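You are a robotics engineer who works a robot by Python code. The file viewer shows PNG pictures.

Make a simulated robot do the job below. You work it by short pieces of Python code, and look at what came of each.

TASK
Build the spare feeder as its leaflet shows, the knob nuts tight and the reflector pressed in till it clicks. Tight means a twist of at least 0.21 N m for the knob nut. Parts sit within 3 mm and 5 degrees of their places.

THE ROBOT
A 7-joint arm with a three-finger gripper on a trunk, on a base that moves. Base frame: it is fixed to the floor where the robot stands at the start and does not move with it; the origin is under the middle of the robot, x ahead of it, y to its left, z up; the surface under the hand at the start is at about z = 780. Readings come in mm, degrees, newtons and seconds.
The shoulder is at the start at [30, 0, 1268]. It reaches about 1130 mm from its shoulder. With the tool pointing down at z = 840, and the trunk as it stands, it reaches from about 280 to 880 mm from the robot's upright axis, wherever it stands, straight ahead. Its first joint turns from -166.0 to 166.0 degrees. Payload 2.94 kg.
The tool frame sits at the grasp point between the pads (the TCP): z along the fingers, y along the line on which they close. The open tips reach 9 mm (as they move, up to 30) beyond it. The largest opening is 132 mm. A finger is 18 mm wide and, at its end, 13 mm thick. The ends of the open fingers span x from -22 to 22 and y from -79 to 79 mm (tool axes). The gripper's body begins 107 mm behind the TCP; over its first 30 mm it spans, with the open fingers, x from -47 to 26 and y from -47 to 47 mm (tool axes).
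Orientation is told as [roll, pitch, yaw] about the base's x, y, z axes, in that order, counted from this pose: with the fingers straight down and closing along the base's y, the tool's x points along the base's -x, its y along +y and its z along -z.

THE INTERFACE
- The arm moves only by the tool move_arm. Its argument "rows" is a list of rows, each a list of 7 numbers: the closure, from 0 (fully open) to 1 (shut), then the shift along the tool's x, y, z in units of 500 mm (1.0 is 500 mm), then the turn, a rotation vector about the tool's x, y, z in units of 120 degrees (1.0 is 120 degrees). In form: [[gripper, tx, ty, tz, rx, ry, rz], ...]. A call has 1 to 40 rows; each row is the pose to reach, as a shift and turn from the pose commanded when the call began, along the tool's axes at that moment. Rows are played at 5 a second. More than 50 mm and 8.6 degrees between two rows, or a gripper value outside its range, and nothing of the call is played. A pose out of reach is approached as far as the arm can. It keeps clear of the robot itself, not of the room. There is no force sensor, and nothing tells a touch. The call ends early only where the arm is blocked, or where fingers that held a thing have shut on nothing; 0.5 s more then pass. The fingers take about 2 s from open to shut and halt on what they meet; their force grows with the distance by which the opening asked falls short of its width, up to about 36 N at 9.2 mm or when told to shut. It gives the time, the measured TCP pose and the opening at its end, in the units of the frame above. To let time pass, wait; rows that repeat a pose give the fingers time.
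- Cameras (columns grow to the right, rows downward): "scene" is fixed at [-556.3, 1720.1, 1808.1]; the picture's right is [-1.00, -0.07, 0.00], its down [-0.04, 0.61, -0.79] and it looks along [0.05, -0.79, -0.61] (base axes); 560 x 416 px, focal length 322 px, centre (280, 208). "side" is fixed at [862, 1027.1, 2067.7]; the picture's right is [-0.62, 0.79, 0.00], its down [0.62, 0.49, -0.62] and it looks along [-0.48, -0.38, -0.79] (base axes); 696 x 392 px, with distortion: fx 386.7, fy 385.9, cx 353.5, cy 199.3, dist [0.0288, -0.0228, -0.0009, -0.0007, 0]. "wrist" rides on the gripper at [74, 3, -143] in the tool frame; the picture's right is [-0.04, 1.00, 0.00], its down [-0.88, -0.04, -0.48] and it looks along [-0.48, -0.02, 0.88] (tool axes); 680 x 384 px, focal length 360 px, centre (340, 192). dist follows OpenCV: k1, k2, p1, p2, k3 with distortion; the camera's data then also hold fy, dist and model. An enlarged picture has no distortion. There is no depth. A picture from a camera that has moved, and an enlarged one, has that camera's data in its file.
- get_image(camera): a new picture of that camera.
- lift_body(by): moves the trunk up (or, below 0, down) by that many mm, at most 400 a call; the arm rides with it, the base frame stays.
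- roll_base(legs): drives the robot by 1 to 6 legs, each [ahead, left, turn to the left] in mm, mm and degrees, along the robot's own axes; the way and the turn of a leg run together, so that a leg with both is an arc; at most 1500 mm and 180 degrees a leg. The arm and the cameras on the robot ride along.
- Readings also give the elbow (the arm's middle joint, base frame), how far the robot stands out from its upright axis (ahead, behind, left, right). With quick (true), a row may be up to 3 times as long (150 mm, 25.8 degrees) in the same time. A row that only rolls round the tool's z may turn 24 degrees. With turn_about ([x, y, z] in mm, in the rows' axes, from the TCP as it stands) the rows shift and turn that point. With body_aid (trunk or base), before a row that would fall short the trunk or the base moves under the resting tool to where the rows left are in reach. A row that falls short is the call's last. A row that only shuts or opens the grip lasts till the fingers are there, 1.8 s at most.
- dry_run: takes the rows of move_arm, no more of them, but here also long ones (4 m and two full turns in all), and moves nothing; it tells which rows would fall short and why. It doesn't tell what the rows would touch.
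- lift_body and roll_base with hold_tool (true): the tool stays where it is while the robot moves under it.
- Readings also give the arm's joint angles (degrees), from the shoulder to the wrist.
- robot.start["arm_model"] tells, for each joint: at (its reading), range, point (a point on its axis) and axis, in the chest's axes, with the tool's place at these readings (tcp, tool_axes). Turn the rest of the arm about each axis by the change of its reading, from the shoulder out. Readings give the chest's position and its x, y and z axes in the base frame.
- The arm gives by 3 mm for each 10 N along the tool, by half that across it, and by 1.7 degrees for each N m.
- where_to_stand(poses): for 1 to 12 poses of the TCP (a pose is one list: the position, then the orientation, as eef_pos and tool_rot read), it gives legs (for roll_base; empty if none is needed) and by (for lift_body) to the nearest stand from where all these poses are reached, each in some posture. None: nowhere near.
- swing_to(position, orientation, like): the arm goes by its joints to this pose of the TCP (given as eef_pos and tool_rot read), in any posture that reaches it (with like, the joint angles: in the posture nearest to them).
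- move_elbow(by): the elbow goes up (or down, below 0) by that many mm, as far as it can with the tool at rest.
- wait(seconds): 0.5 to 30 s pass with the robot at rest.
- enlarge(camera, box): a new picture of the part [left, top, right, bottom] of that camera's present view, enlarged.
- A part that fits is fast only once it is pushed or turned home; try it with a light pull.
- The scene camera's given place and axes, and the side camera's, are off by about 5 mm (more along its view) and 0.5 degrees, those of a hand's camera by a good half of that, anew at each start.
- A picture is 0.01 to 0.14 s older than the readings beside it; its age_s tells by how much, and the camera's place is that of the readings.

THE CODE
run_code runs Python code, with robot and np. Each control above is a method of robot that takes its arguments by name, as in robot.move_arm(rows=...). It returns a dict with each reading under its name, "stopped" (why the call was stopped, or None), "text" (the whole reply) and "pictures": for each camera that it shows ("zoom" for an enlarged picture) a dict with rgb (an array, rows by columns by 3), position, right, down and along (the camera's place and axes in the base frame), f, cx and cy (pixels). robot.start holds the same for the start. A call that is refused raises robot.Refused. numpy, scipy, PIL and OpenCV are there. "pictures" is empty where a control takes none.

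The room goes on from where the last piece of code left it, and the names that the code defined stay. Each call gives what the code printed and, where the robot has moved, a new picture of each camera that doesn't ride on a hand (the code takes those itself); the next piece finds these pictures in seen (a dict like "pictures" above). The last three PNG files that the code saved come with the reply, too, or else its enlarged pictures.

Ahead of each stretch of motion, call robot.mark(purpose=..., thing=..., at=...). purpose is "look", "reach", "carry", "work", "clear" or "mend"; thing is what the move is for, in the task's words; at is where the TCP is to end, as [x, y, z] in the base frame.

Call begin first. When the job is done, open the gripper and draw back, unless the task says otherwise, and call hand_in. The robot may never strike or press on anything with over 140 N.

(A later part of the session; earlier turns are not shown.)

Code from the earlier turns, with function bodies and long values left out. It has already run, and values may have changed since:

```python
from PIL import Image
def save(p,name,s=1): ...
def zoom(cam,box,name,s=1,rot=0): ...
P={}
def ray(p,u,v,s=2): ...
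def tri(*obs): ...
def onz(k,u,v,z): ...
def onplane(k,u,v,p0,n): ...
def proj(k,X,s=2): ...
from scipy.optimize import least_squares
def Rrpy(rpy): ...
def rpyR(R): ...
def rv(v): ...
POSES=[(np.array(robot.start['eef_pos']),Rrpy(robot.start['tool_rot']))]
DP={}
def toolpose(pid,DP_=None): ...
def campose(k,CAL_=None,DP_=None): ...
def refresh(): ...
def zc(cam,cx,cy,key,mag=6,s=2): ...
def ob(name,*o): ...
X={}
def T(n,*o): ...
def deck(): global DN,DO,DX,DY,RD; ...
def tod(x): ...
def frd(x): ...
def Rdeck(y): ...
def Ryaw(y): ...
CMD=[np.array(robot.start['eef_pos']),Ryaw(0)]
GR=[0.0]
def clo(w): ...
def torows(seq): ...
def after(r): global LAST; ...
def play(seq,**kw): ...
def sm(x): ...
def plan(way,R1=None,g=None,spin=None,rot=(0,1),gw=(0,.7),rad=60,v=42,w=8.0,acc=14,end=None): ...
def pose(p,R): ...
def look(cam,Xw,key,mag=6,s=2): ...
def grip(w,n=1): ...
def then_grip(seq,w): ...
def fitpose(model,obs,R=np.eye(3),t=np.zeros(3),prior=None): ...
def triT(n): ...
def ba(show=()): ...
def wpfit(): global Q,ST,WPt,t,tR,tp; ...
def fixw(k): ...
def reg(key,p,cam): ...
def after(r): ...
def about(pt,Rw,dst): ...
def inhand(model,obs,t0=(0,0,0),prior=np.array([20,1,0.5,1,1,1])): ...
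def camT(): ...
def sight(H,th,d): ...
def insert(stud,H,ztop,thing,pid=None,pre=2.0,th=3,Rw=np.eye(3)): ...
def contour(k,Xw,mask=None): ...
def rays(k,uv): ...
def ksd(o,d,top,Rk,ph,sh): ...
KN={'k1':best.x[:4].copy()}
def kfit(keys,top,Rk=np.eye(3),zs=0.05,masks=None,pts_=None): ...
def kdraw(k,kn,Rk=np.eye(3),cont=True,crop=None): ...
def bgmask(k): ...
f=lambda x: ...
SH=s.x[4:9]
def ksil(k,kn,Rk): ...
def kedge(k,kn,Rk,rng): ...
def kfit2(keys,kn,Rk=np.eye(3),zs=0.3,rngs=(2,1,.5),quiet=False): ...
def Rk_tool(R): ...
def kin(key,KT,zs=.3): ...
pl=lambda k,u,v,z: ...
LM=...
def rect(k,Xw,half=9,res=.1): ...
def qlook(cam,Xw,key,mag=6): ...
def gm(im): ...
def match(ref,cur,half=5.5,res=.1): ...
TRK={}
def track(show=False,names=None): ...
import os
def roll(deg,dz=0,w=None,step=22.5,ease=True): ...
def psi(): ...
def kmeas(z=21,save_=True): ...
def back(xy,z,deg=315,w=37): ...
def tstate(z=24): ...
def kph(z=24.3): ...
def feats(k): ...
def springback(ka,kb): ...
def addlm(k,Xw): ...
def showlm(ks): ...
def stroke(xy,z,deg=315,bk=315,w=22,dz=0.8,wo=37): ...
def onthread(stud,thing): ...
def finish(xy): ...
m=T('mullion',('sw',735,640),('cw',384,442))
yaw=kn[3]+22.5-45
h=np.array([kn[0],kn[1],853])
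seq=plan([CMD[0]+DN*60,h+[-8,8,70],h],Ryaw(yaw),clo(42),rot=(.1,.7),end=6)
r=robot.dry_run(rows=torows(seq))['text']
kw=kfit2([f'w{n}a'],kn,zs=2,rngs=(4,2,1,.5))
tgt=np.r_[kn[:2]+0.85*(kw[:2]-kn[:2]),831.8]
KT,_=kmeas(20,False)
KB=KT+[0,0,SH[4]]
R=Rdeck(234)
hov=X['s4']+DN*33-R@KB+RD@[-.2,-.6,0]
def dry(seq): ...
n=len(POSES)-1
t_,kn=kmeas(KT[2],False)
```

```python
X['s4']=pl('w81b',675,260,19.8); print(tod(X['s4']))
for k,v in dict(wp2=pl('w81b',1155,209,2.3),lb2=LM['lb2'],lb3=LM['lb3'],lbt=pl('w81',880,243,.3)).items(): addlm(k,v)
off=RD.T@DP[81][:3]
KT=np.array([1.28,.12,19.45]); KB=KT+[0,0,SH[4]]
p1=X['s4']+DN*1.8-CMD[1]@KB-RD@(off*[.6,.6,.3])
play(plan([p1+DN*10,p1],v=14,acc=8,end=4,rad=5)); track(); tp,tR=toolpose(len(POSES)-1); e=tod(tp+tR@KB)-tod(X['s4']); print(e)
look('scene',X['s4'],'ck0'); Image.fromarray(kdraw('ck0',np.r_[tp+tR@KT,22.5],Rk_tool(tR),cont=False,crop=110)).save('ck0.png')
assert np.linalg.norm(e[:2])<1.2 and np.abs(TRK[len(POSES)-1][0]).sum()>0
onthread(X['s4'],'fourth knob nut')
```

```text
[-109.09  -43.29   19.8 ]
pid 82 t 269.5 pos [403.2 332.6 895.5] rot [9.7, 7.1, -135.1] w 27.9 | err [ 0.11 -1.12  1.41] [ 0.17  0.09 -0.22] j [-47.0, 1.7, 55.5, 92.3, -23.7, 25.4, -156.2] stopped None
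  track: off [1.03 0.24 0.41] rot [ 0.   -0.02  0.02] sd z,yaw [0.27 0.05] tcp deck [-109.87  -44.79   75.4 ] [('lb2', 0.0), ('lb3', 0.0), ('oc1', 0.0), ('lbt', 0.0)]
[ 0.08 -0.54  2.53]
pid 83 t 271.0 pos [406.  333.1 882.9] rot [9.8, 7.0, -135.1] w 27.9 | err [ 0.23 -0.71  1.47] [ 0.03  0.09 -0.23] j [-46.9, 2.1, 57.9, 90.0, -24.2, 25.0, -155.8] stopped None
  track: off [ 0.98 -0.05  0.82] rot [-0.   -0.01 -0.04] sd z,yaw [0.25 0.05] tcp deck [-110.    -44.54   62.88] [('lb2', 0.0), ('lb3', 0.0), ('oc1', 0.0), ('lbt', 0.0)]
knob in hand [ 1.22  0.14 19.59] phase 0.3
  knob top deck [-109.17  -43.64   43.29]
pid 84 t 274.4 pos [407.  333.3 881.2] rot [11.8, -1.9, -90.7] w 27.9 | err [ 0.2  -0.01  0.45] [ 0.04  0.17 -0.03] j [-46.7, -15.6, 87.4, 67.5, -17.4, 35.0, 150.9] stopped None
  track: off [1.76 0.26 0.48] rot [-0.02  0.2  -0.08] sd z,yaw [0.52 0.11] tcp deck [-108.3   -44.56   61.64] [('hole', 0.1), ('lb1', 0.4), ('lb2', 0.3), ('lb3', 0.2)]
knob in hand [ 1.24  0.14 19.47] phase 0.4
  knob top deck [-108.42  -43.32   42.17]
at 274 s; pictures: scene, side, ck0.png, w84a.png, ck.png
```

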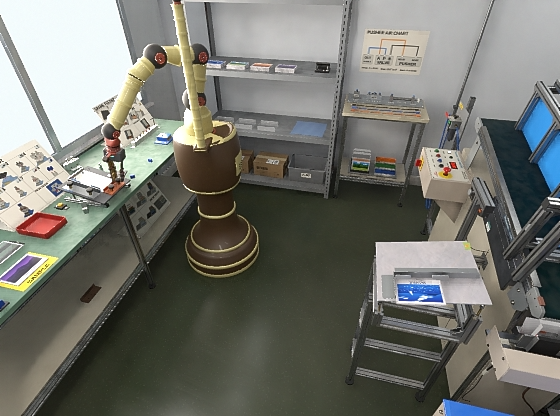

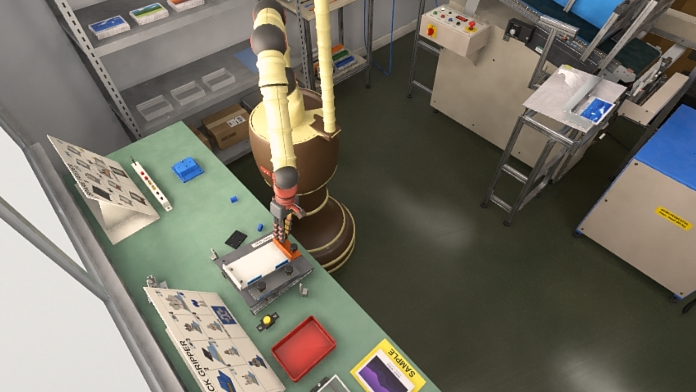

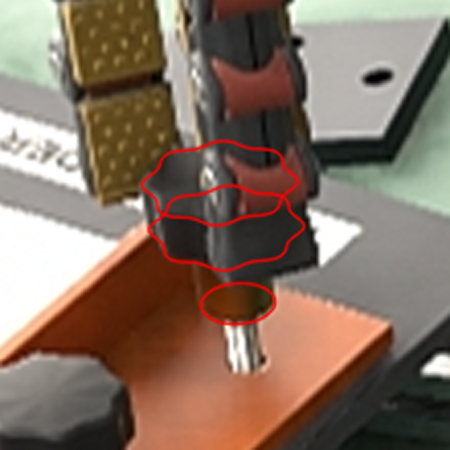

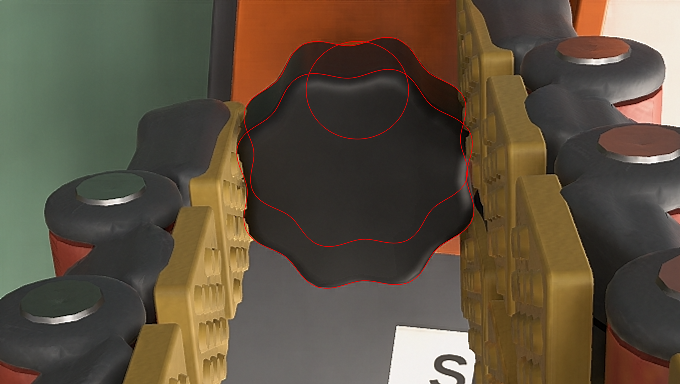

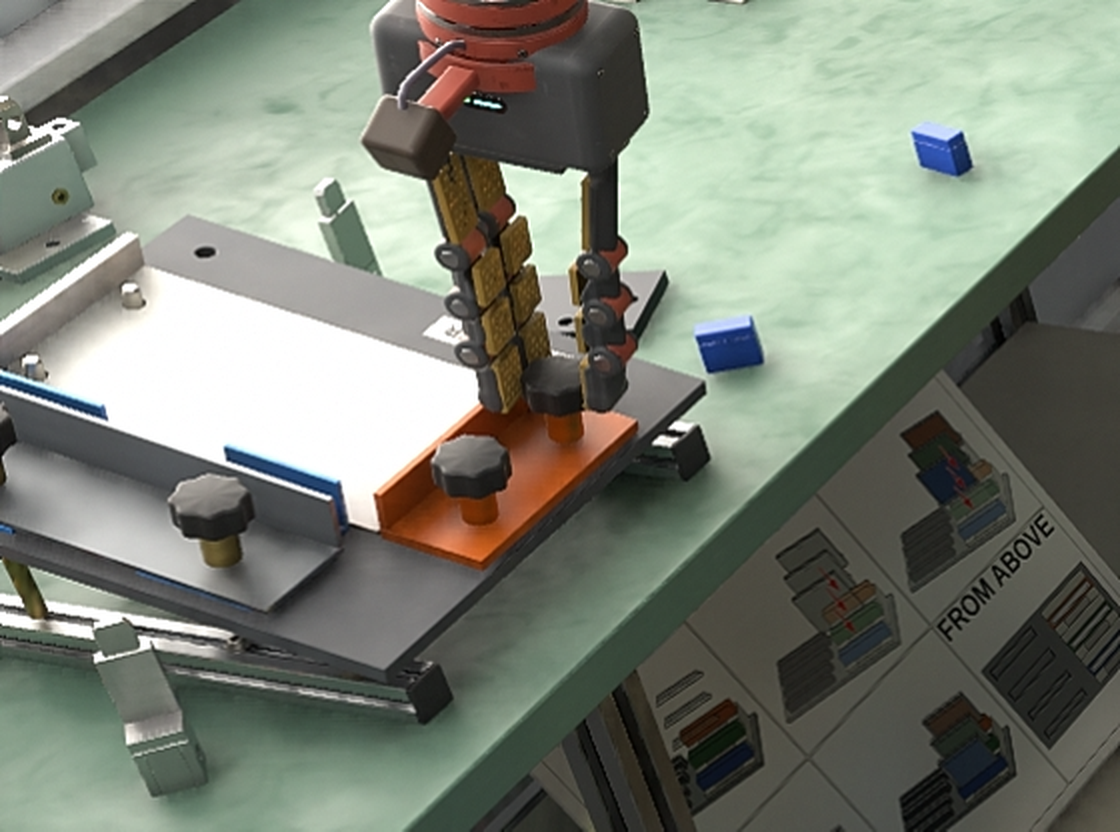

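```python
xy=(-109.7,-43.7)
for i in range(3):
    stroke(xy,62.0-.8*i,wo=36); o,r=track(); t_,kn=kmeas(20.5,False)
    assert 25<LAST['width']<30 and abs(kn[3]-22.5)<2 and tod(kn[:3])[2]<42.6-.8*i
stroke(xy,59.8,deg=235,bk=270,w=0,dz=0.6,wo=36); n=len(POSES)-1
track(); kph(20.8); zc('wrist',340,192,f'w{n}',1,1); look('scene',X['s4'],'ck');
```

```text
pid 85 t 282.7 pos [407.  335.4 881.5] rot [11.7, -1.8, -90.8] w 27.9 | err [-0.33  1.04  0.64] [ 0.14  0.27 -0.14] j [-46.6, -11.5, 81.2, 72.2, -18.2, 32.6, 152.2] stopped None
  track: off [ 1.    0.77 -1.08] rot [-0.01  0.26 -0.26] sd z,yaw [0.55 0.11] tcp deck [-108.7   -42.93   60.12] [('hole', 0.2), ('lb1', 0.3), ('lb2', 0.4), ('lb3', 0.3)]
knob in hand [-0.82  0.11 19.34] phase 0.2
  knob top deck [-108.56  -43.72   40.78]
pid 86 t 290.9 pos [407.3 335.5 879.7] rot [11.8, -1.7, -91.0] w 27.9 | err [-0.19  1.17 -0.37] [ 0.24  0.16 -0.33] j [-46.6, -9.1, 77.3, 75.4, -19.3, 30.8, 153.6] stopped None
  track: off [ 1.05  0.7  -1.34] rot [-0.01  0.25 -0.54] sd z,yaw [0.53 0.11] tcp deck [-108.65  -43.     59.06] [('hole', 0.2), ('lb1', 0.4), ('lb2', 0.3), ('lb3', 0.3)]
knob in hand [-0.47  0.12 18.92] phase 0.5
  knob top deck [-108.54  -43.45   40.13]
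pid 87 t 299.2 pos [407.3 335.2 879.5] rot [11.7, -2.1, -90.5] w 27.9 | err [-0.36  0.9   0.21] [-0.16  0.27  0.16] j [-46.7, -7.6, 75.0, 77.1, -20.0, 30.3, 153.9] stopped None
  track: off [ 1.16  0.28 -0.55] rot [-0.01  0.23 -0.09] sd z,yaw [0.52 0.11] tcp deck [-108.54  -43.42   59.05] [('hole', 0.1), ('lb1', 0.5), ('lb2', 0.4), ('lb3', 0.2)]
knob in hand [ 0.03  0.15 19.48] phase 0.2
  knob top deck [-108.48  -43.37   39.56]
pid 88 t 306.3 pos [407.6 333.7 879.4] rot [8.5, -8.5, -55.3] w 27.8 | err [-0.14 -0.59  0.5 ] [-0.2   0.16  0.78] j [-46.8, -5.0, 70.5, 80.5, -21.2, 28.9, 119.6] stopped None
  track: off [ 1.11 -0.37 -0.85] rot [-0.02  0.05  0.74] sd z,yaw [0.63 0.13] tcp deck [-108.59  -44.07   58.35] [('pin1', 0.0), ('lbt', 0.0)]
  psi -46.0 phase in hand 15.6 abs 14.6 lag readings [0.81 0.69] w 27.8
at 306 s; pictures: scene, side, w88a.png, w88.png, ck.png
```

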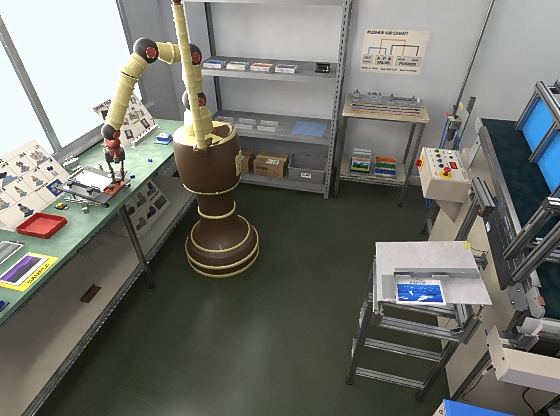

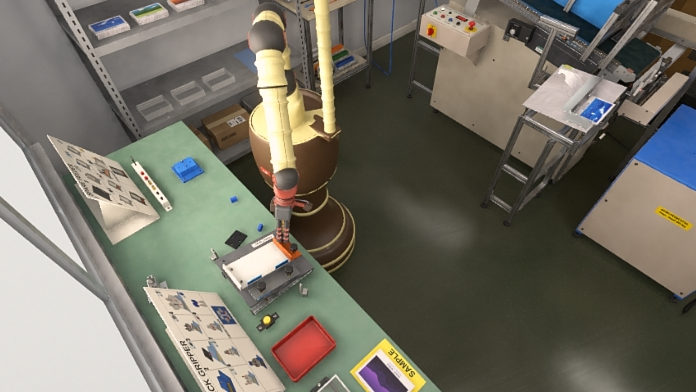

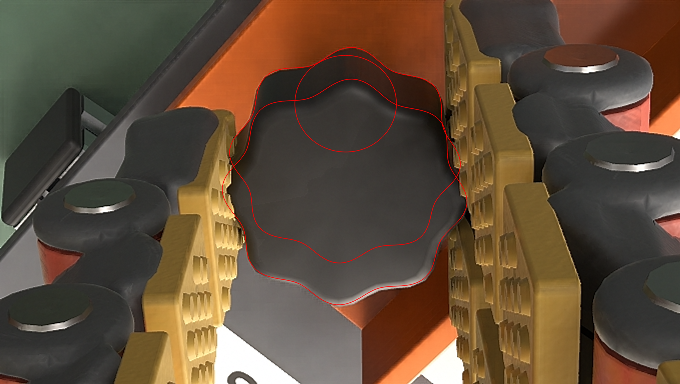

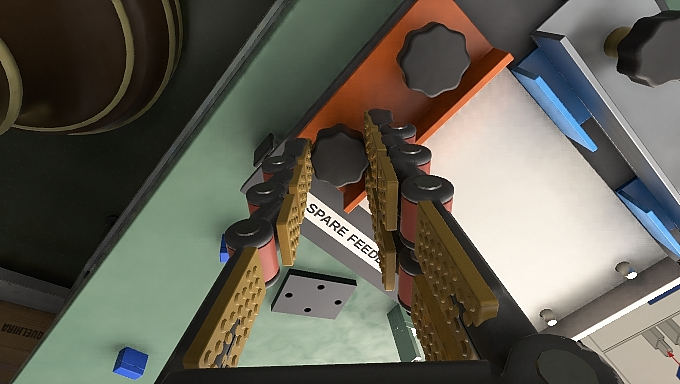

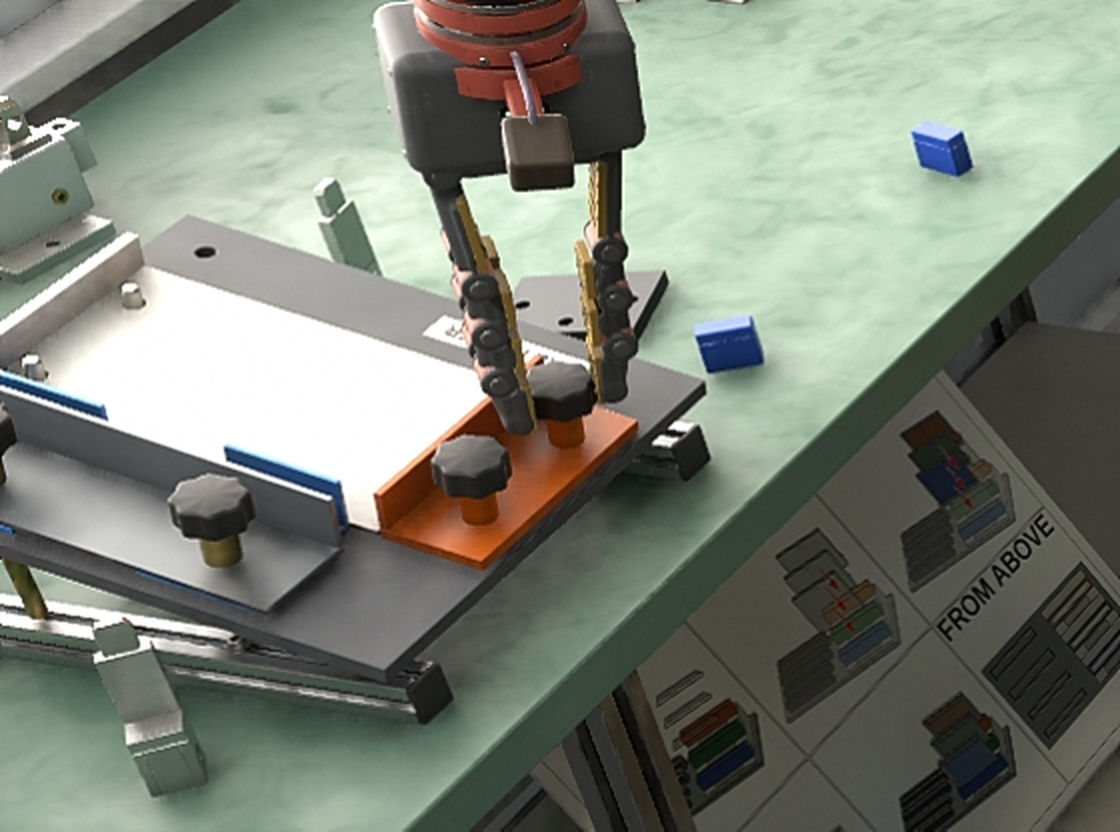

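```python
robot.mark(purpose='clear',thing='fourth knob nut',at=list(CMD[0]))
play(grip(38)); n=len(POSES)-1; zc('wrist',340,192,f'w{n}',1,1); springback('w88',f'w{n}'); os.remove(f'w{n}.png'); track()
def ymask(k):
    a=np.asarray(P[k]['rgb']).astype(float); return (a[...,0]-a[...,2]>0.55*a[...,0])&(a[...,1]>0.62*a[...,0])&(a[...,0]>70)
SHK=SH.copy()
r0=tri(('s4',248,503),('c4',446,288))[0]; print(r0)
keys=['w11b','w12b','w16','w21','w49','s4','c4']; data=[rays(k,contour(k,r0-[0,0,4],ymask(k))) for k in keys]
f=lambda x:np.concatenate([ksd(o,d,x[:3],np.eye(3),0,[x[3],0,x[4],.1,x[4]+.1]) for o,d in data])
s=least_squares(f,np.r_[r0,12.5,11],loss='soft_l1',f_scale=.3); print(s.x,np.median(np.abs(s.fun))); RF=s.x.copy()
T('holder top corner',('w11b',1304,121),('w12b',1360,141),('s4',341,521)); T('holder top corner',('w11b',1253,317),('w12b',1306,353),('s4',237,600))
print('reflector in deck frame',tod(RF[:3]))
look('scene',RF[:3],'cr'); look('side',RF[:3],'sr'); SH=np.array([RF[3],0,RF[4],.1,RF[4]+.1])
Image.fromarray(np.hstack([kdraw('cr',np.r_[RF[:3],0],cont=False,crop=110),kdraw('sr',np.r_[RF[:3],0],cont=False,crop=130),kdraw('w11b',np.r_[RF[:3],0],cont=False,crop=160)])).save('a.png'); os.remove('cr.png'); os.remove('sr.png')
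z=zoom('scene',[132,88,148,116],'b.png',2)
```

```text
pid 89 t 307.0 pos [407.6 335.  879.6] rot [8.6, -8.3, -55.7] w 38.4 | err [-0.14  0.71  0.7 ] [0.02 0.19 0.39] j [-46.7, -5.8, 71.6, 79.6, -20.5, 29.1, 119.5] stopped None
  change: shift [-0.28  1.48  0.11] rot [ 0.18  0.03 -0.62] n 82 -> twist N m 0.36
  track: off [ 0.84  0.98 -0.77] rot [-0.02  0.07  0.21] sd z,yaw [0.55 0.11] tcp deck [-108.86  -42.72   58.43] [('lb1', 0.1), ('pin1', 0.1), ('lb2', 0.5), ('lbt', 0.1)]
[662.98 492.32 800.9 ]
[663.75 493.12 801.79  11.66  11.02] 0.5248411721794444
holder top corner [648.73 512.74 790.46] [0.5, 0.5, 0.1]
holder top corner [682.98 506.97 791.96] [0.3, 0.0, 0.3]
reflector in deck frame [ 95.47 155.19 -63.54]
at 307 s; pictures: scene, side, a.png, b.png
```

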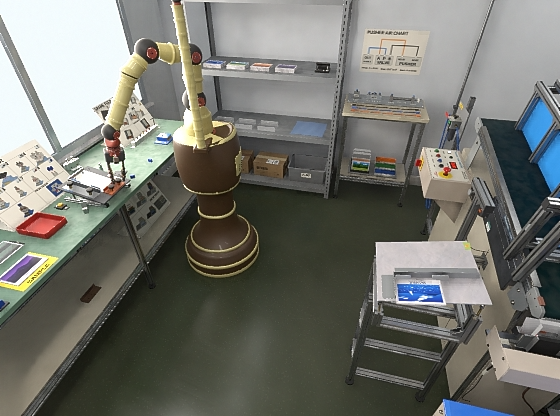

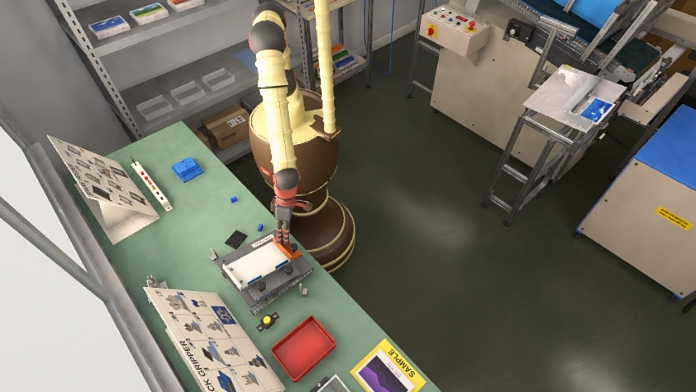

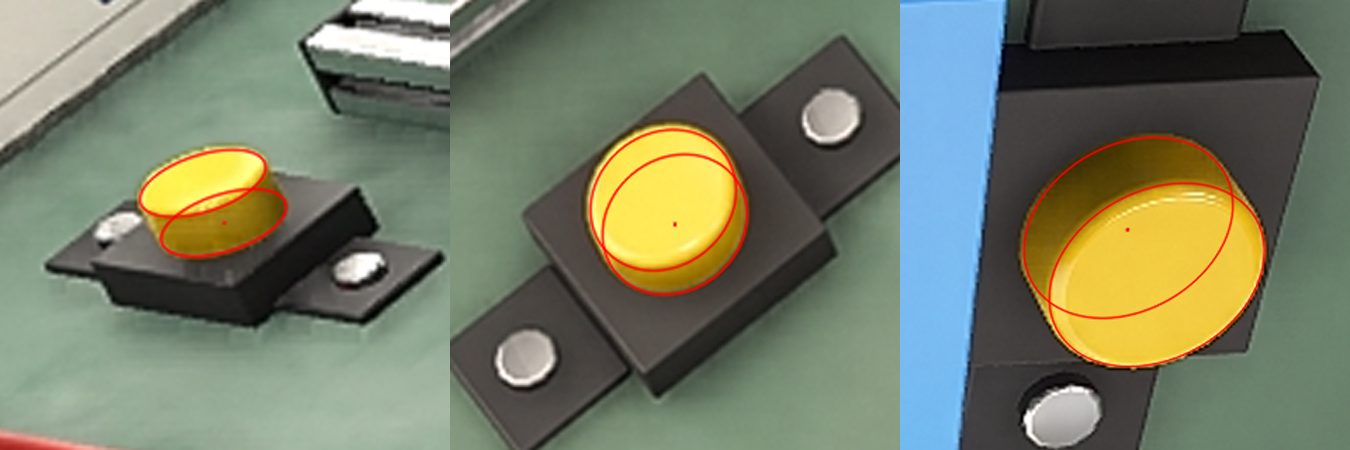

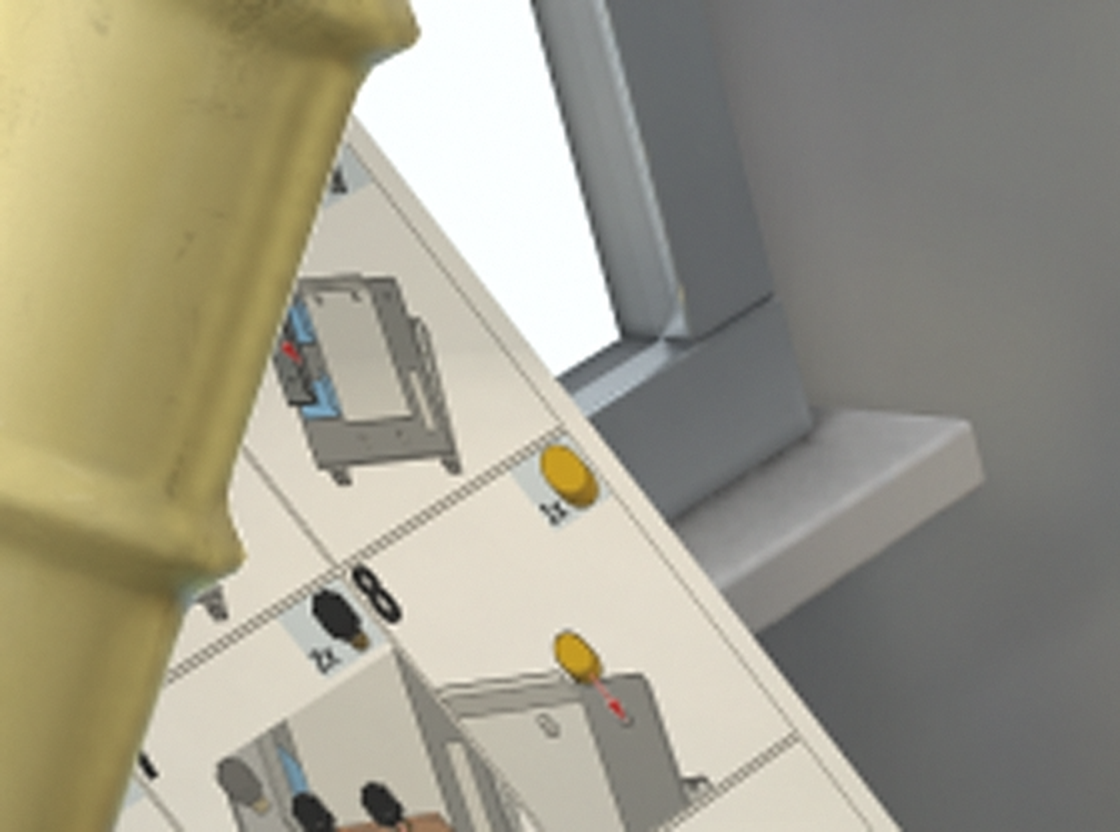

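```python
print(CMD[0], psi(), GR)
print(RF, X['hole'], DN, DX, DY)
print(LAST['text'])
```

```text
[407.74 334.29 878.9 ] -45.999999999999886 [0.7121212121212122]
[663.75 493.12 801.79  11.66  11.02] [619.8  247.68 866.24] [-0.21  0.04  0.98] [ 0.96 -0.16  0.21] [ 0.16  0.99 -0.  ]
clock: 307.0
eef_pos: [407.6, 335.0, 879.6]
tool_rot: [8.6, -8.3, -55.7]
width: 38.4
joint angles: [-46.7, -5.8, 71.6, 79.6, -20.5, 29.1, 119.5]
elbow: [166.8, 147.0, 1461.9]
joints allow a turn about the tool's z of: [50.0, -310.0]
trunk travel left (down, up): [-251.0, 289.0]
robot x, y, heading: [-0.9, 1.7, 0.2]
stands out: [452.0, 270.0, 427.0, 270.0]
chest position: [2.4, 4.1, 1184.3]
chest axes: [[1.0, 0.0, -0.0028], [0.0, 1.0, -0.0034], [0.0028, 0.0034, 1.0]]
at 307 s; pictures: none, as the robot has not moved
```

```python
look('side',[560,380,850],'a',2.5); look('scene',[600,400,830],'b',5); look('side',RF[:3],'c',6)
Rp=Ryaw(-99.5)
p0=CMD[0].copy()
seq=plan([p0+DN*95,[RF[0],RF[1],985],[RF[0],RF[1],860]],R1=Rp,rot=(.2,.8),rad=55)
dry(seq)
for p,R,g in seq: print(np.round(p,1), np.round(tod(p+R[:,2]*30),1))
```

```text
16 every row is in reach
[405.9 334.6 887.8] [-109.7  -43.7   38.3]
[401.3 335.4 909.5] [-109.7  -43.7   60.5]
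[397.8 338.8 944.1] [-106.4  -41.    95.2]
[418.3 354.3 970.8] [-83.5 -22.3 117.6]
[450.8 373.1 974.8] [-54.9   1.6 115.4]
[481.9 390.6 976.3] [-28.2  23.9 111.1]
[511.3 407.1 977.7] [ -3.1  45.1 107. ]
[539.8 423.2 979.1] [ 21.2  65.7 103.1]
[568.4 439.3 980.4] [45.6 86.3 99.2]
[597.8 455.9 981.8] [ 70.7 107.5  95.2]
[628.8 473.4 982.1] [ 97.2 129.8  89.9]
[656.5 489.  964.1] [117.  149.8  67.1]
[663.7 493.1 926.5] [115.4 155.1  29.1]
[663.7 493.1 891.3] [108.  155.1  -5.4]
[663.7 493.1 869.1] [103.3 155.2 -27. ]
[663.7 493.1 860. ] [101.4 155.2 -36. ]
at 307 s; pictures: scene, side, a.png, b.png, c.png
```

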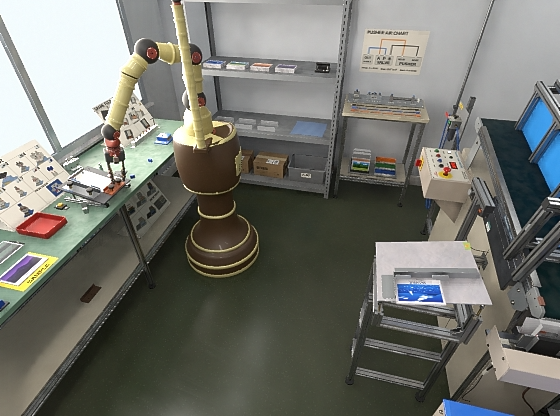

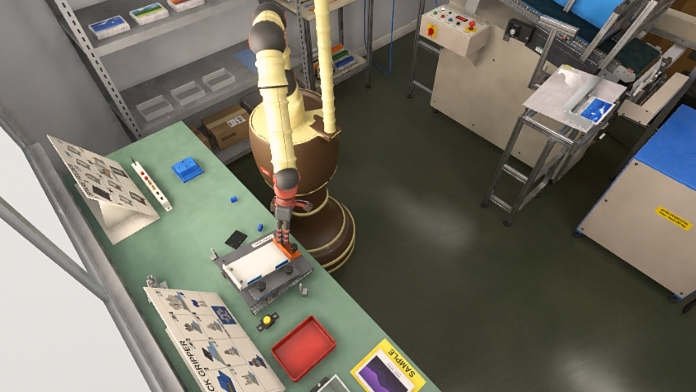

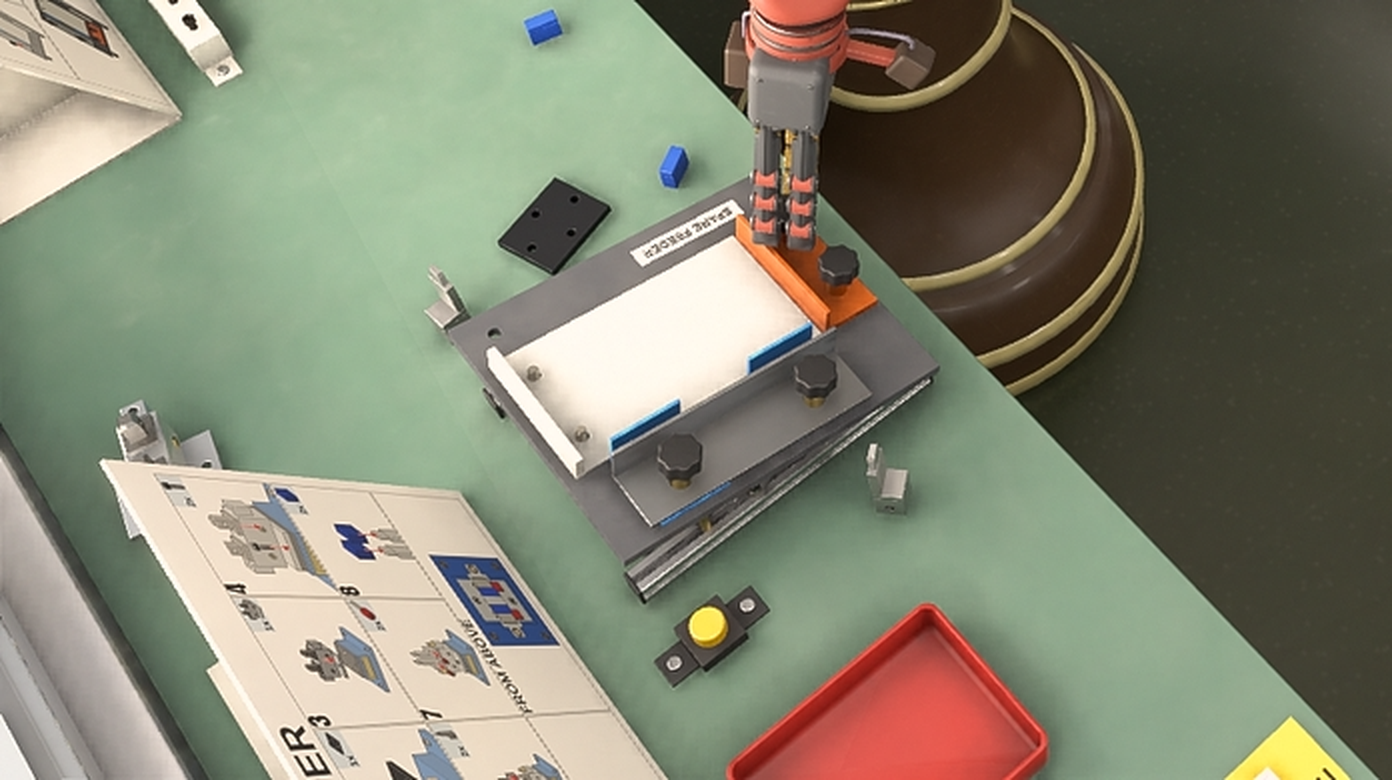

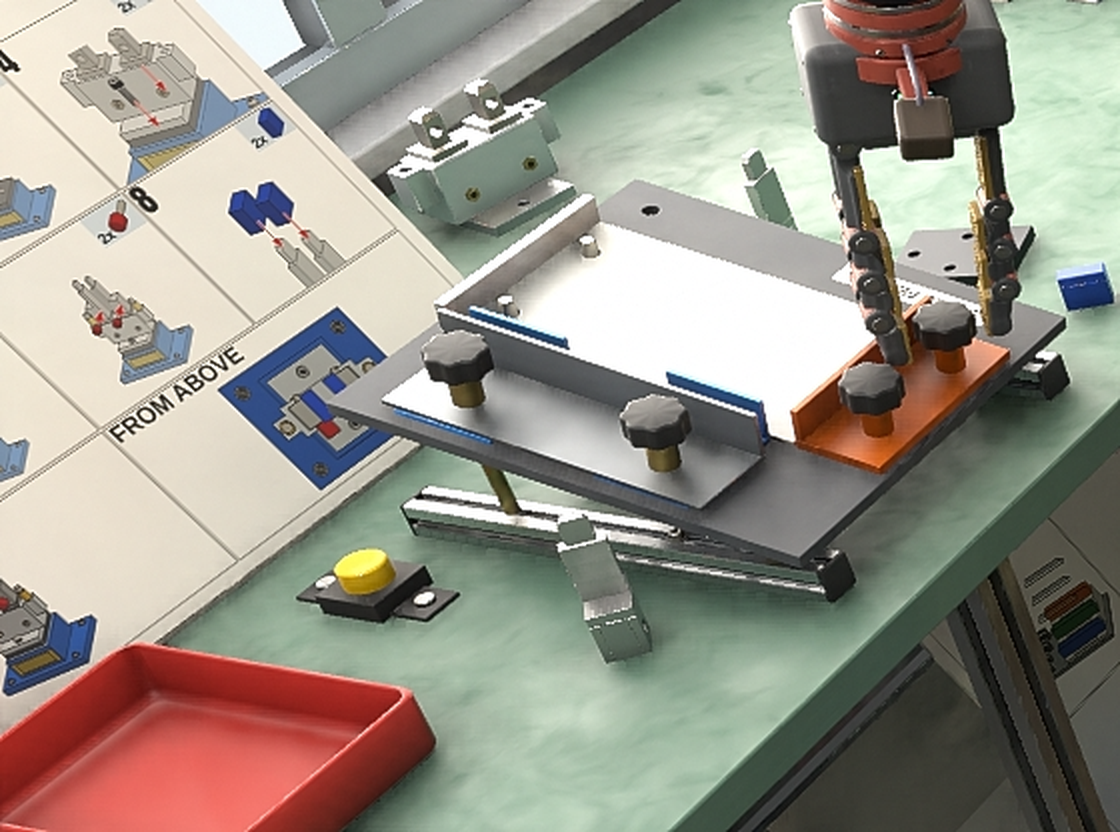

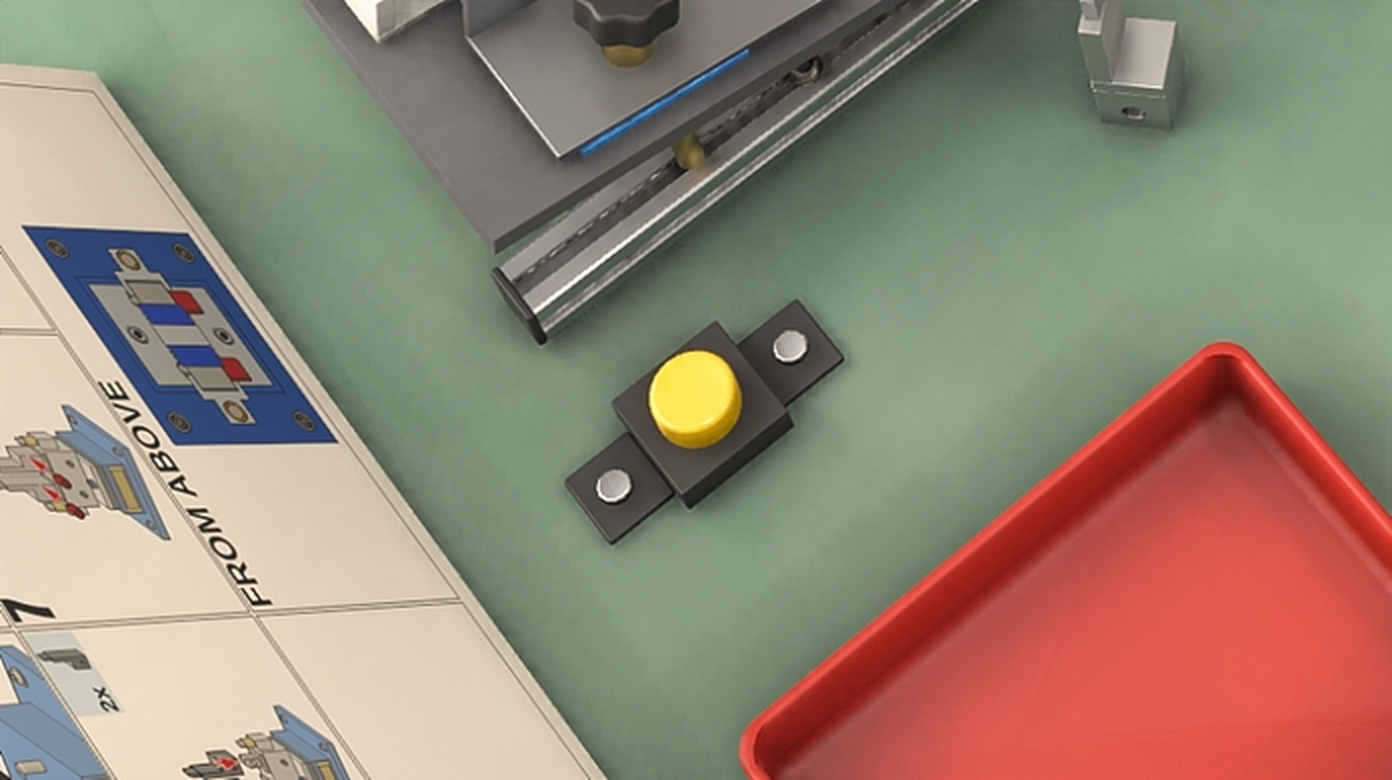

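```python
import os,glob
print([k for k in P.keys()][:60])
zc('scene',125,115,'a',6); zc('side',95,180,'b',6)
```

```text
['sb', 'cb', 'cp', 'w0', 's1', 's2', 's3', 's4', 'c4', 'c5', 'w0a', 'w0b', 'w0c', 's5', 'c6', 's6', 'w2', 's2a', 'c2a', 'w2a', 'w2b', 'cl', 'w3', 'w3a', 'c3a', 'w4', 's4a', 'c4a', 'w4a', 'w4b', 'w4c', 'w5b', 'w5', 'c5a', 'w5a', 'w5c', 's5a', 'w6b', 'c6a', 's8a', 'w8a', 'w8', 'w8k', 'w9a', 'w10a', 's10a', 'w11a', 'w11b', 's11a', 'w12b', 's12a', 's14a', 'w14a', 'w14', 'w14k', 'w15a', 'w16a', 'w16', 's16a', 'w17b']
at 307 s; pictures: a.png, b.png
```

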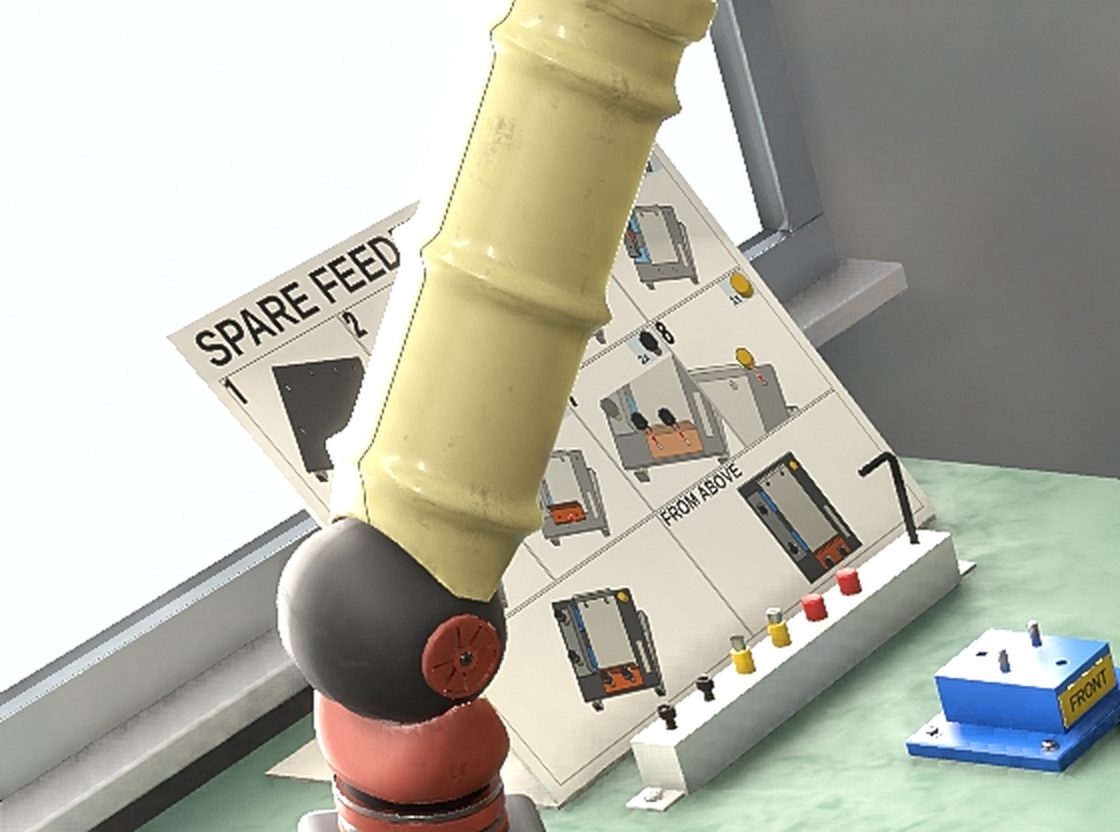

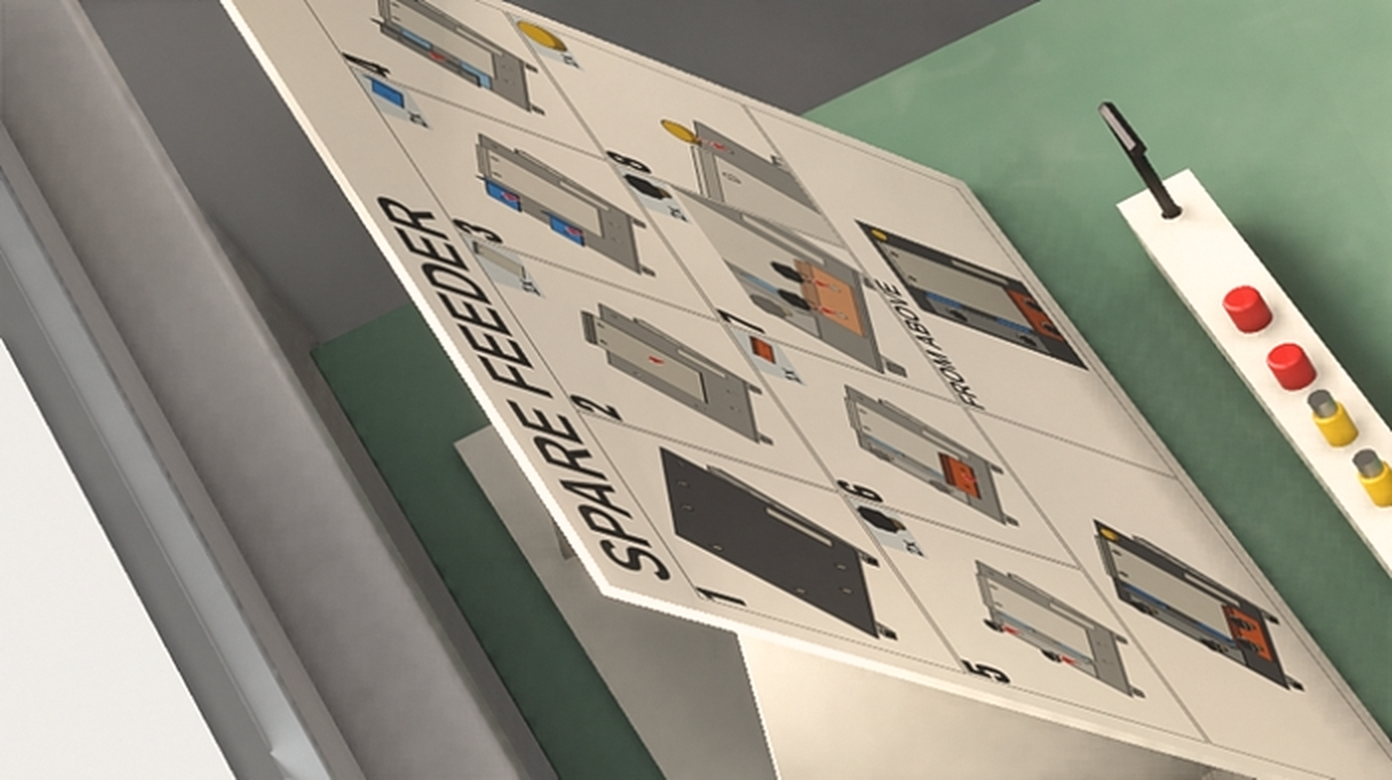

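```python
seq=plan([p0+DN*95,[RF[0],RF[1],985],[RF[0],RF[1],848]],R1=Rp,rot=(.2,.8),rad=55,end=10)
dry(seq)
robot.mark(purpose='reach',thing='reflector',at=[float(RF[0]),float(RF[1]),825.])
play(seq)
print(LAST['text'])
n=len(POSES)-1
zc('wrist',340,192,f'r{n}',1); look('wrist',RF[:3],f'r{n}a',3); look('scene',RF[:3]+[0,0,30],f'r{n}c',6)
```

```text
16 every row is in reach
pid 90 t 311.3 pos [662.9 492.7 850.2] rot [0.0, 0.0, -99.4] w 38.4 | err [-0.85 -0.42  2.2 ] [-0.  -0.   0.1] j [-37.8, 55.2, 32.4, 30.2, 0.1, 61.7, 137.3] stopped None
clock: 311.3
eef_pos: [662.9, 492.7, 850.2]
tool_rot: [0.0, 0.0, -99.4]
width: 38.4
joint angles: [-37.8, 55.2, 32.4, 30.2, 0.1, 61.7, 137.3]
elbow: [352.1, 252.9, 1277.1]
joints allow a turn about the tool's z of: [30.0, -310.0]
trunk travel left (down, up): [-251.0, 289.0]
robot x, y, heading: [-0.9, 1.7, 0.2]
stands out: [726.0, 270.0, 588.0, 270.0]
chest position: [5.7, 6.1, 1183.1]
chest axes: [[1.0, 0.0, -0.0057], [0.0, 1.0, -0.0049], [0.0057, 0.0049, 1.0]]
at 311 s; pictures: scene, side, r90.png, r90a.png, r90c.png
```

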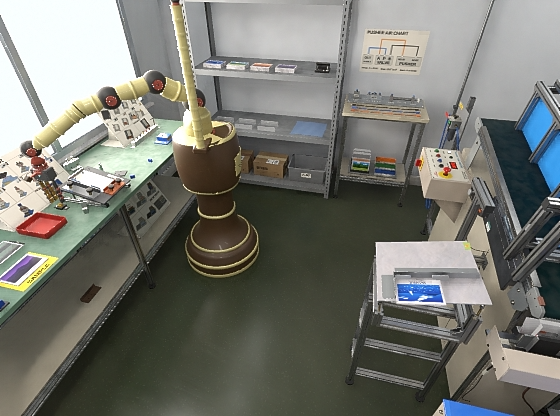

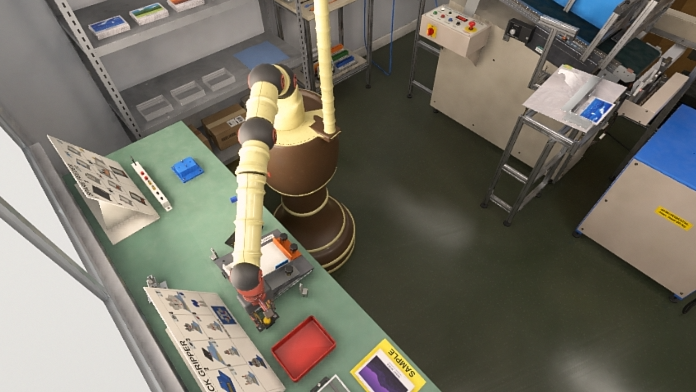

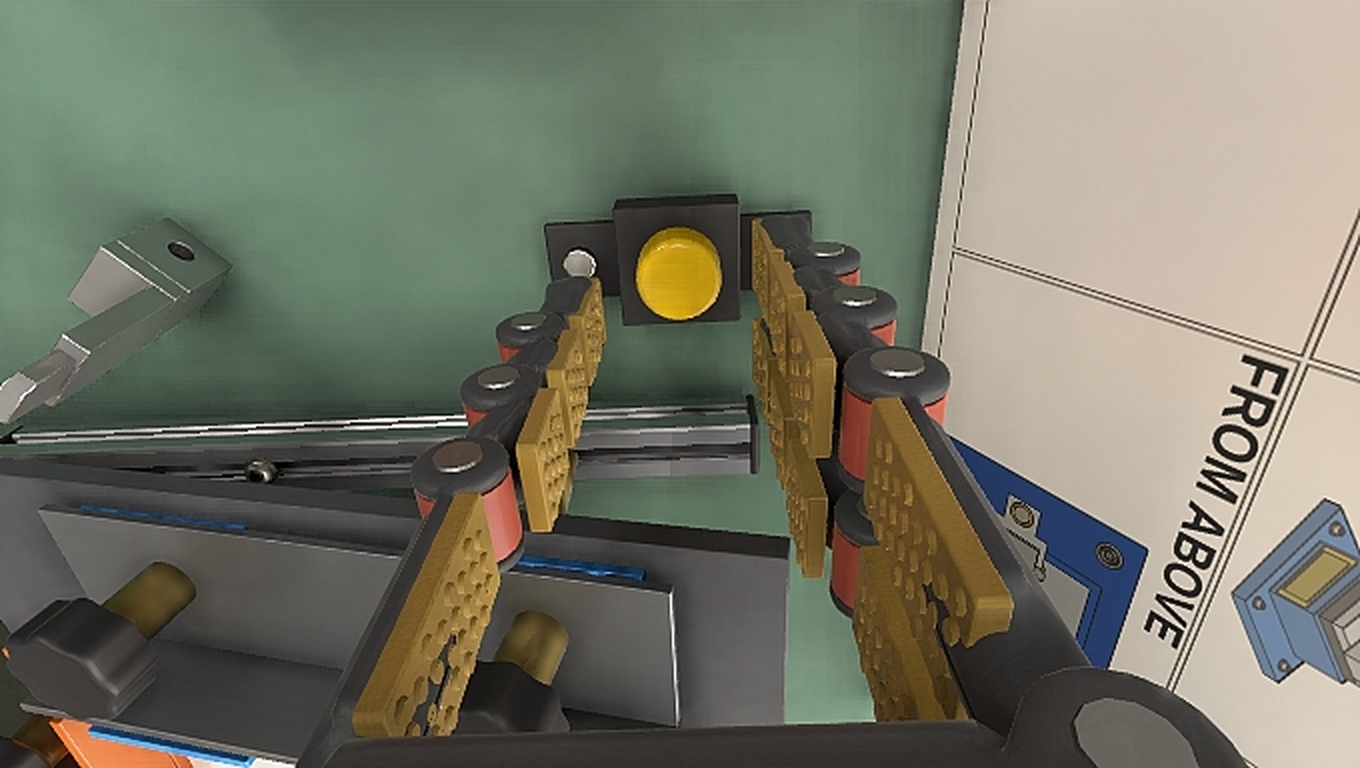

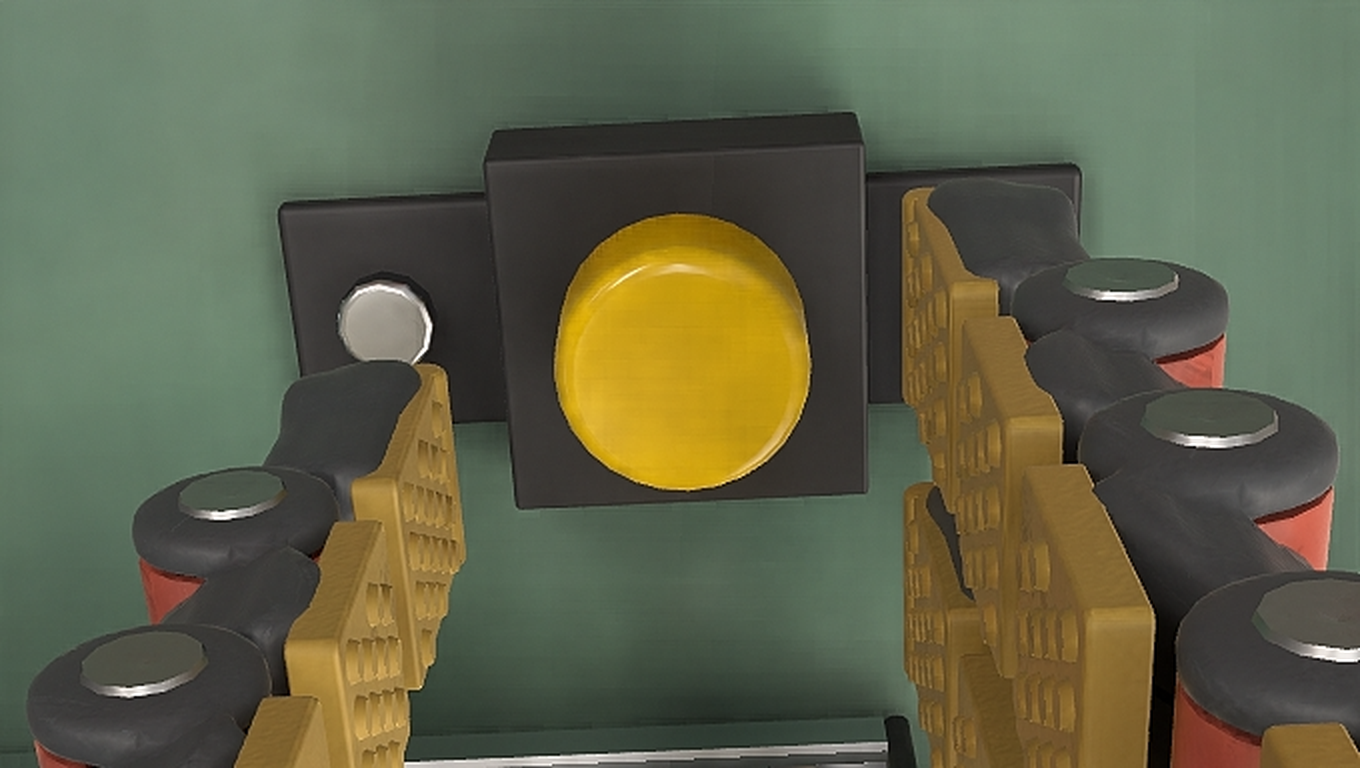

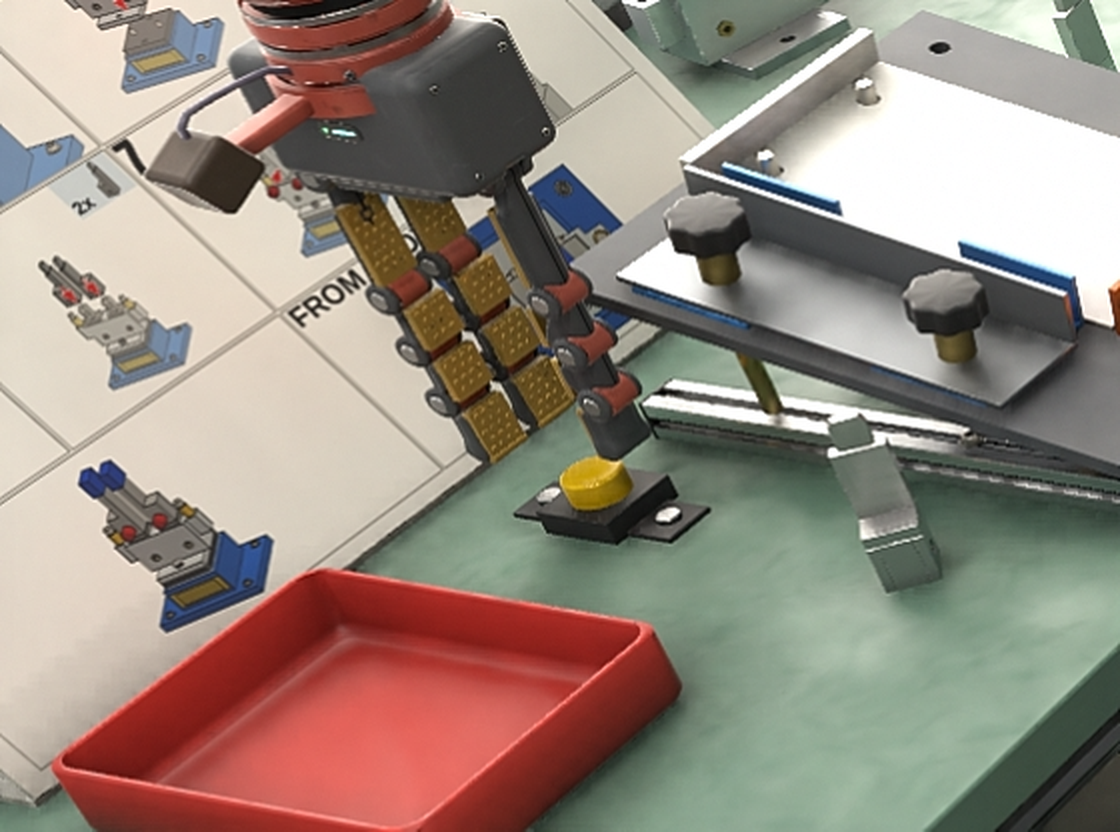

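```python
def ymask2(k):
    a=np.asarray(P[k]['rgb']).astype(float); return (a[...,2]<0.28*a[...,0])&(a[...,1]>0.62*a[...,0])&(a[...,0]>80)
def rfit(keys,x0,Rk=np.eye(3),pri=(1e3,1e3,1e3,1e3,1e3),ws=None,mk=ymask):
    C=[rays(k,contour(k,x0[:3]-Rk[:,2]*3,mk(k))) for k in keys]; ws=ws or [1]*len(keys)
    def res(x,raw=False):
        e=[ksd(o,d,x[:3],Rk,0,[x[3],0,x[4],.1,x[4]+.1]) for o,d in C]
        if raw: return [round(float(np.sqrt(np.mean(a**2))),2) for a in e]
        return np.r_[np.concatenate([a*w/.3 for a,w in zip(e,ws)]),(x-x0)/np.array(pri)]
    s=least_squares(res,x0,loss='soft_l1'); return s.x,res(s.x,True)
p,R=toolpose(90)
for keys,pri in ((['r90a'],(1e3,1e3,.01,1e3,1e3)),(['r90a','r90c'],(1e3,)*5),(['r90a'],(1e3,1e3,1e3,.001,1e3))):
    x0=RF.copy()
    if pri[3]<1: x0[3]=11.9
    x,e=rfit(keys,x0,pri=pri); print(keys,x,e,'tool',R.T@(x[:3]-p))
# finger tip corners
print('two-finger tip corner', [ (np.round(R.T@(t[0]-p),1),t[0],t[1]) for t in [tri(('r90a',905,190),('r90c',497,461))]])
for uv in ((905,190),(908,484),(445,367)):
    o,d=ray(P['r90a'],*uv); o=R.T@(o-p); d=R.T@d
    print(uv,[np.round(o+d*(z-o[2])/d[2],1) for z in (28,30)])
```

```text
['r90a'] [664.09 494.02 801.79  11.73  11.47] [0.1] tool [ 0.94  0.19 46.21]
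['r90a', 'r90c'] [664.02 493.96 801.69  11.75  10.62] [0.17, 0.84] tool [ 0.87  0.13 46.31]
['r90a'] [663.86 493.02 799.01  11.9   11.61] [0.1] tool [-0.09  0.13 48.99]
two-finger tip corner [(array([21.8, 18.9, 27.7]), array([685.98, 511.48, 820.33]), [0.7, 0.7])]
(905, 190) [array([22.4, 19.3, 28. ]), array([21.8, 19.4, 30. ])]
(908, 484) [array([-3.2, 19.4, 28. ]), array([-4.1, 19.6, 30. ])]
(445, 367) [array([  9.4, -19.1,  28. ]), array([  8.7, -19.4,  30. ])]
at 311 s; pictures: none, as the robot has not moved
```

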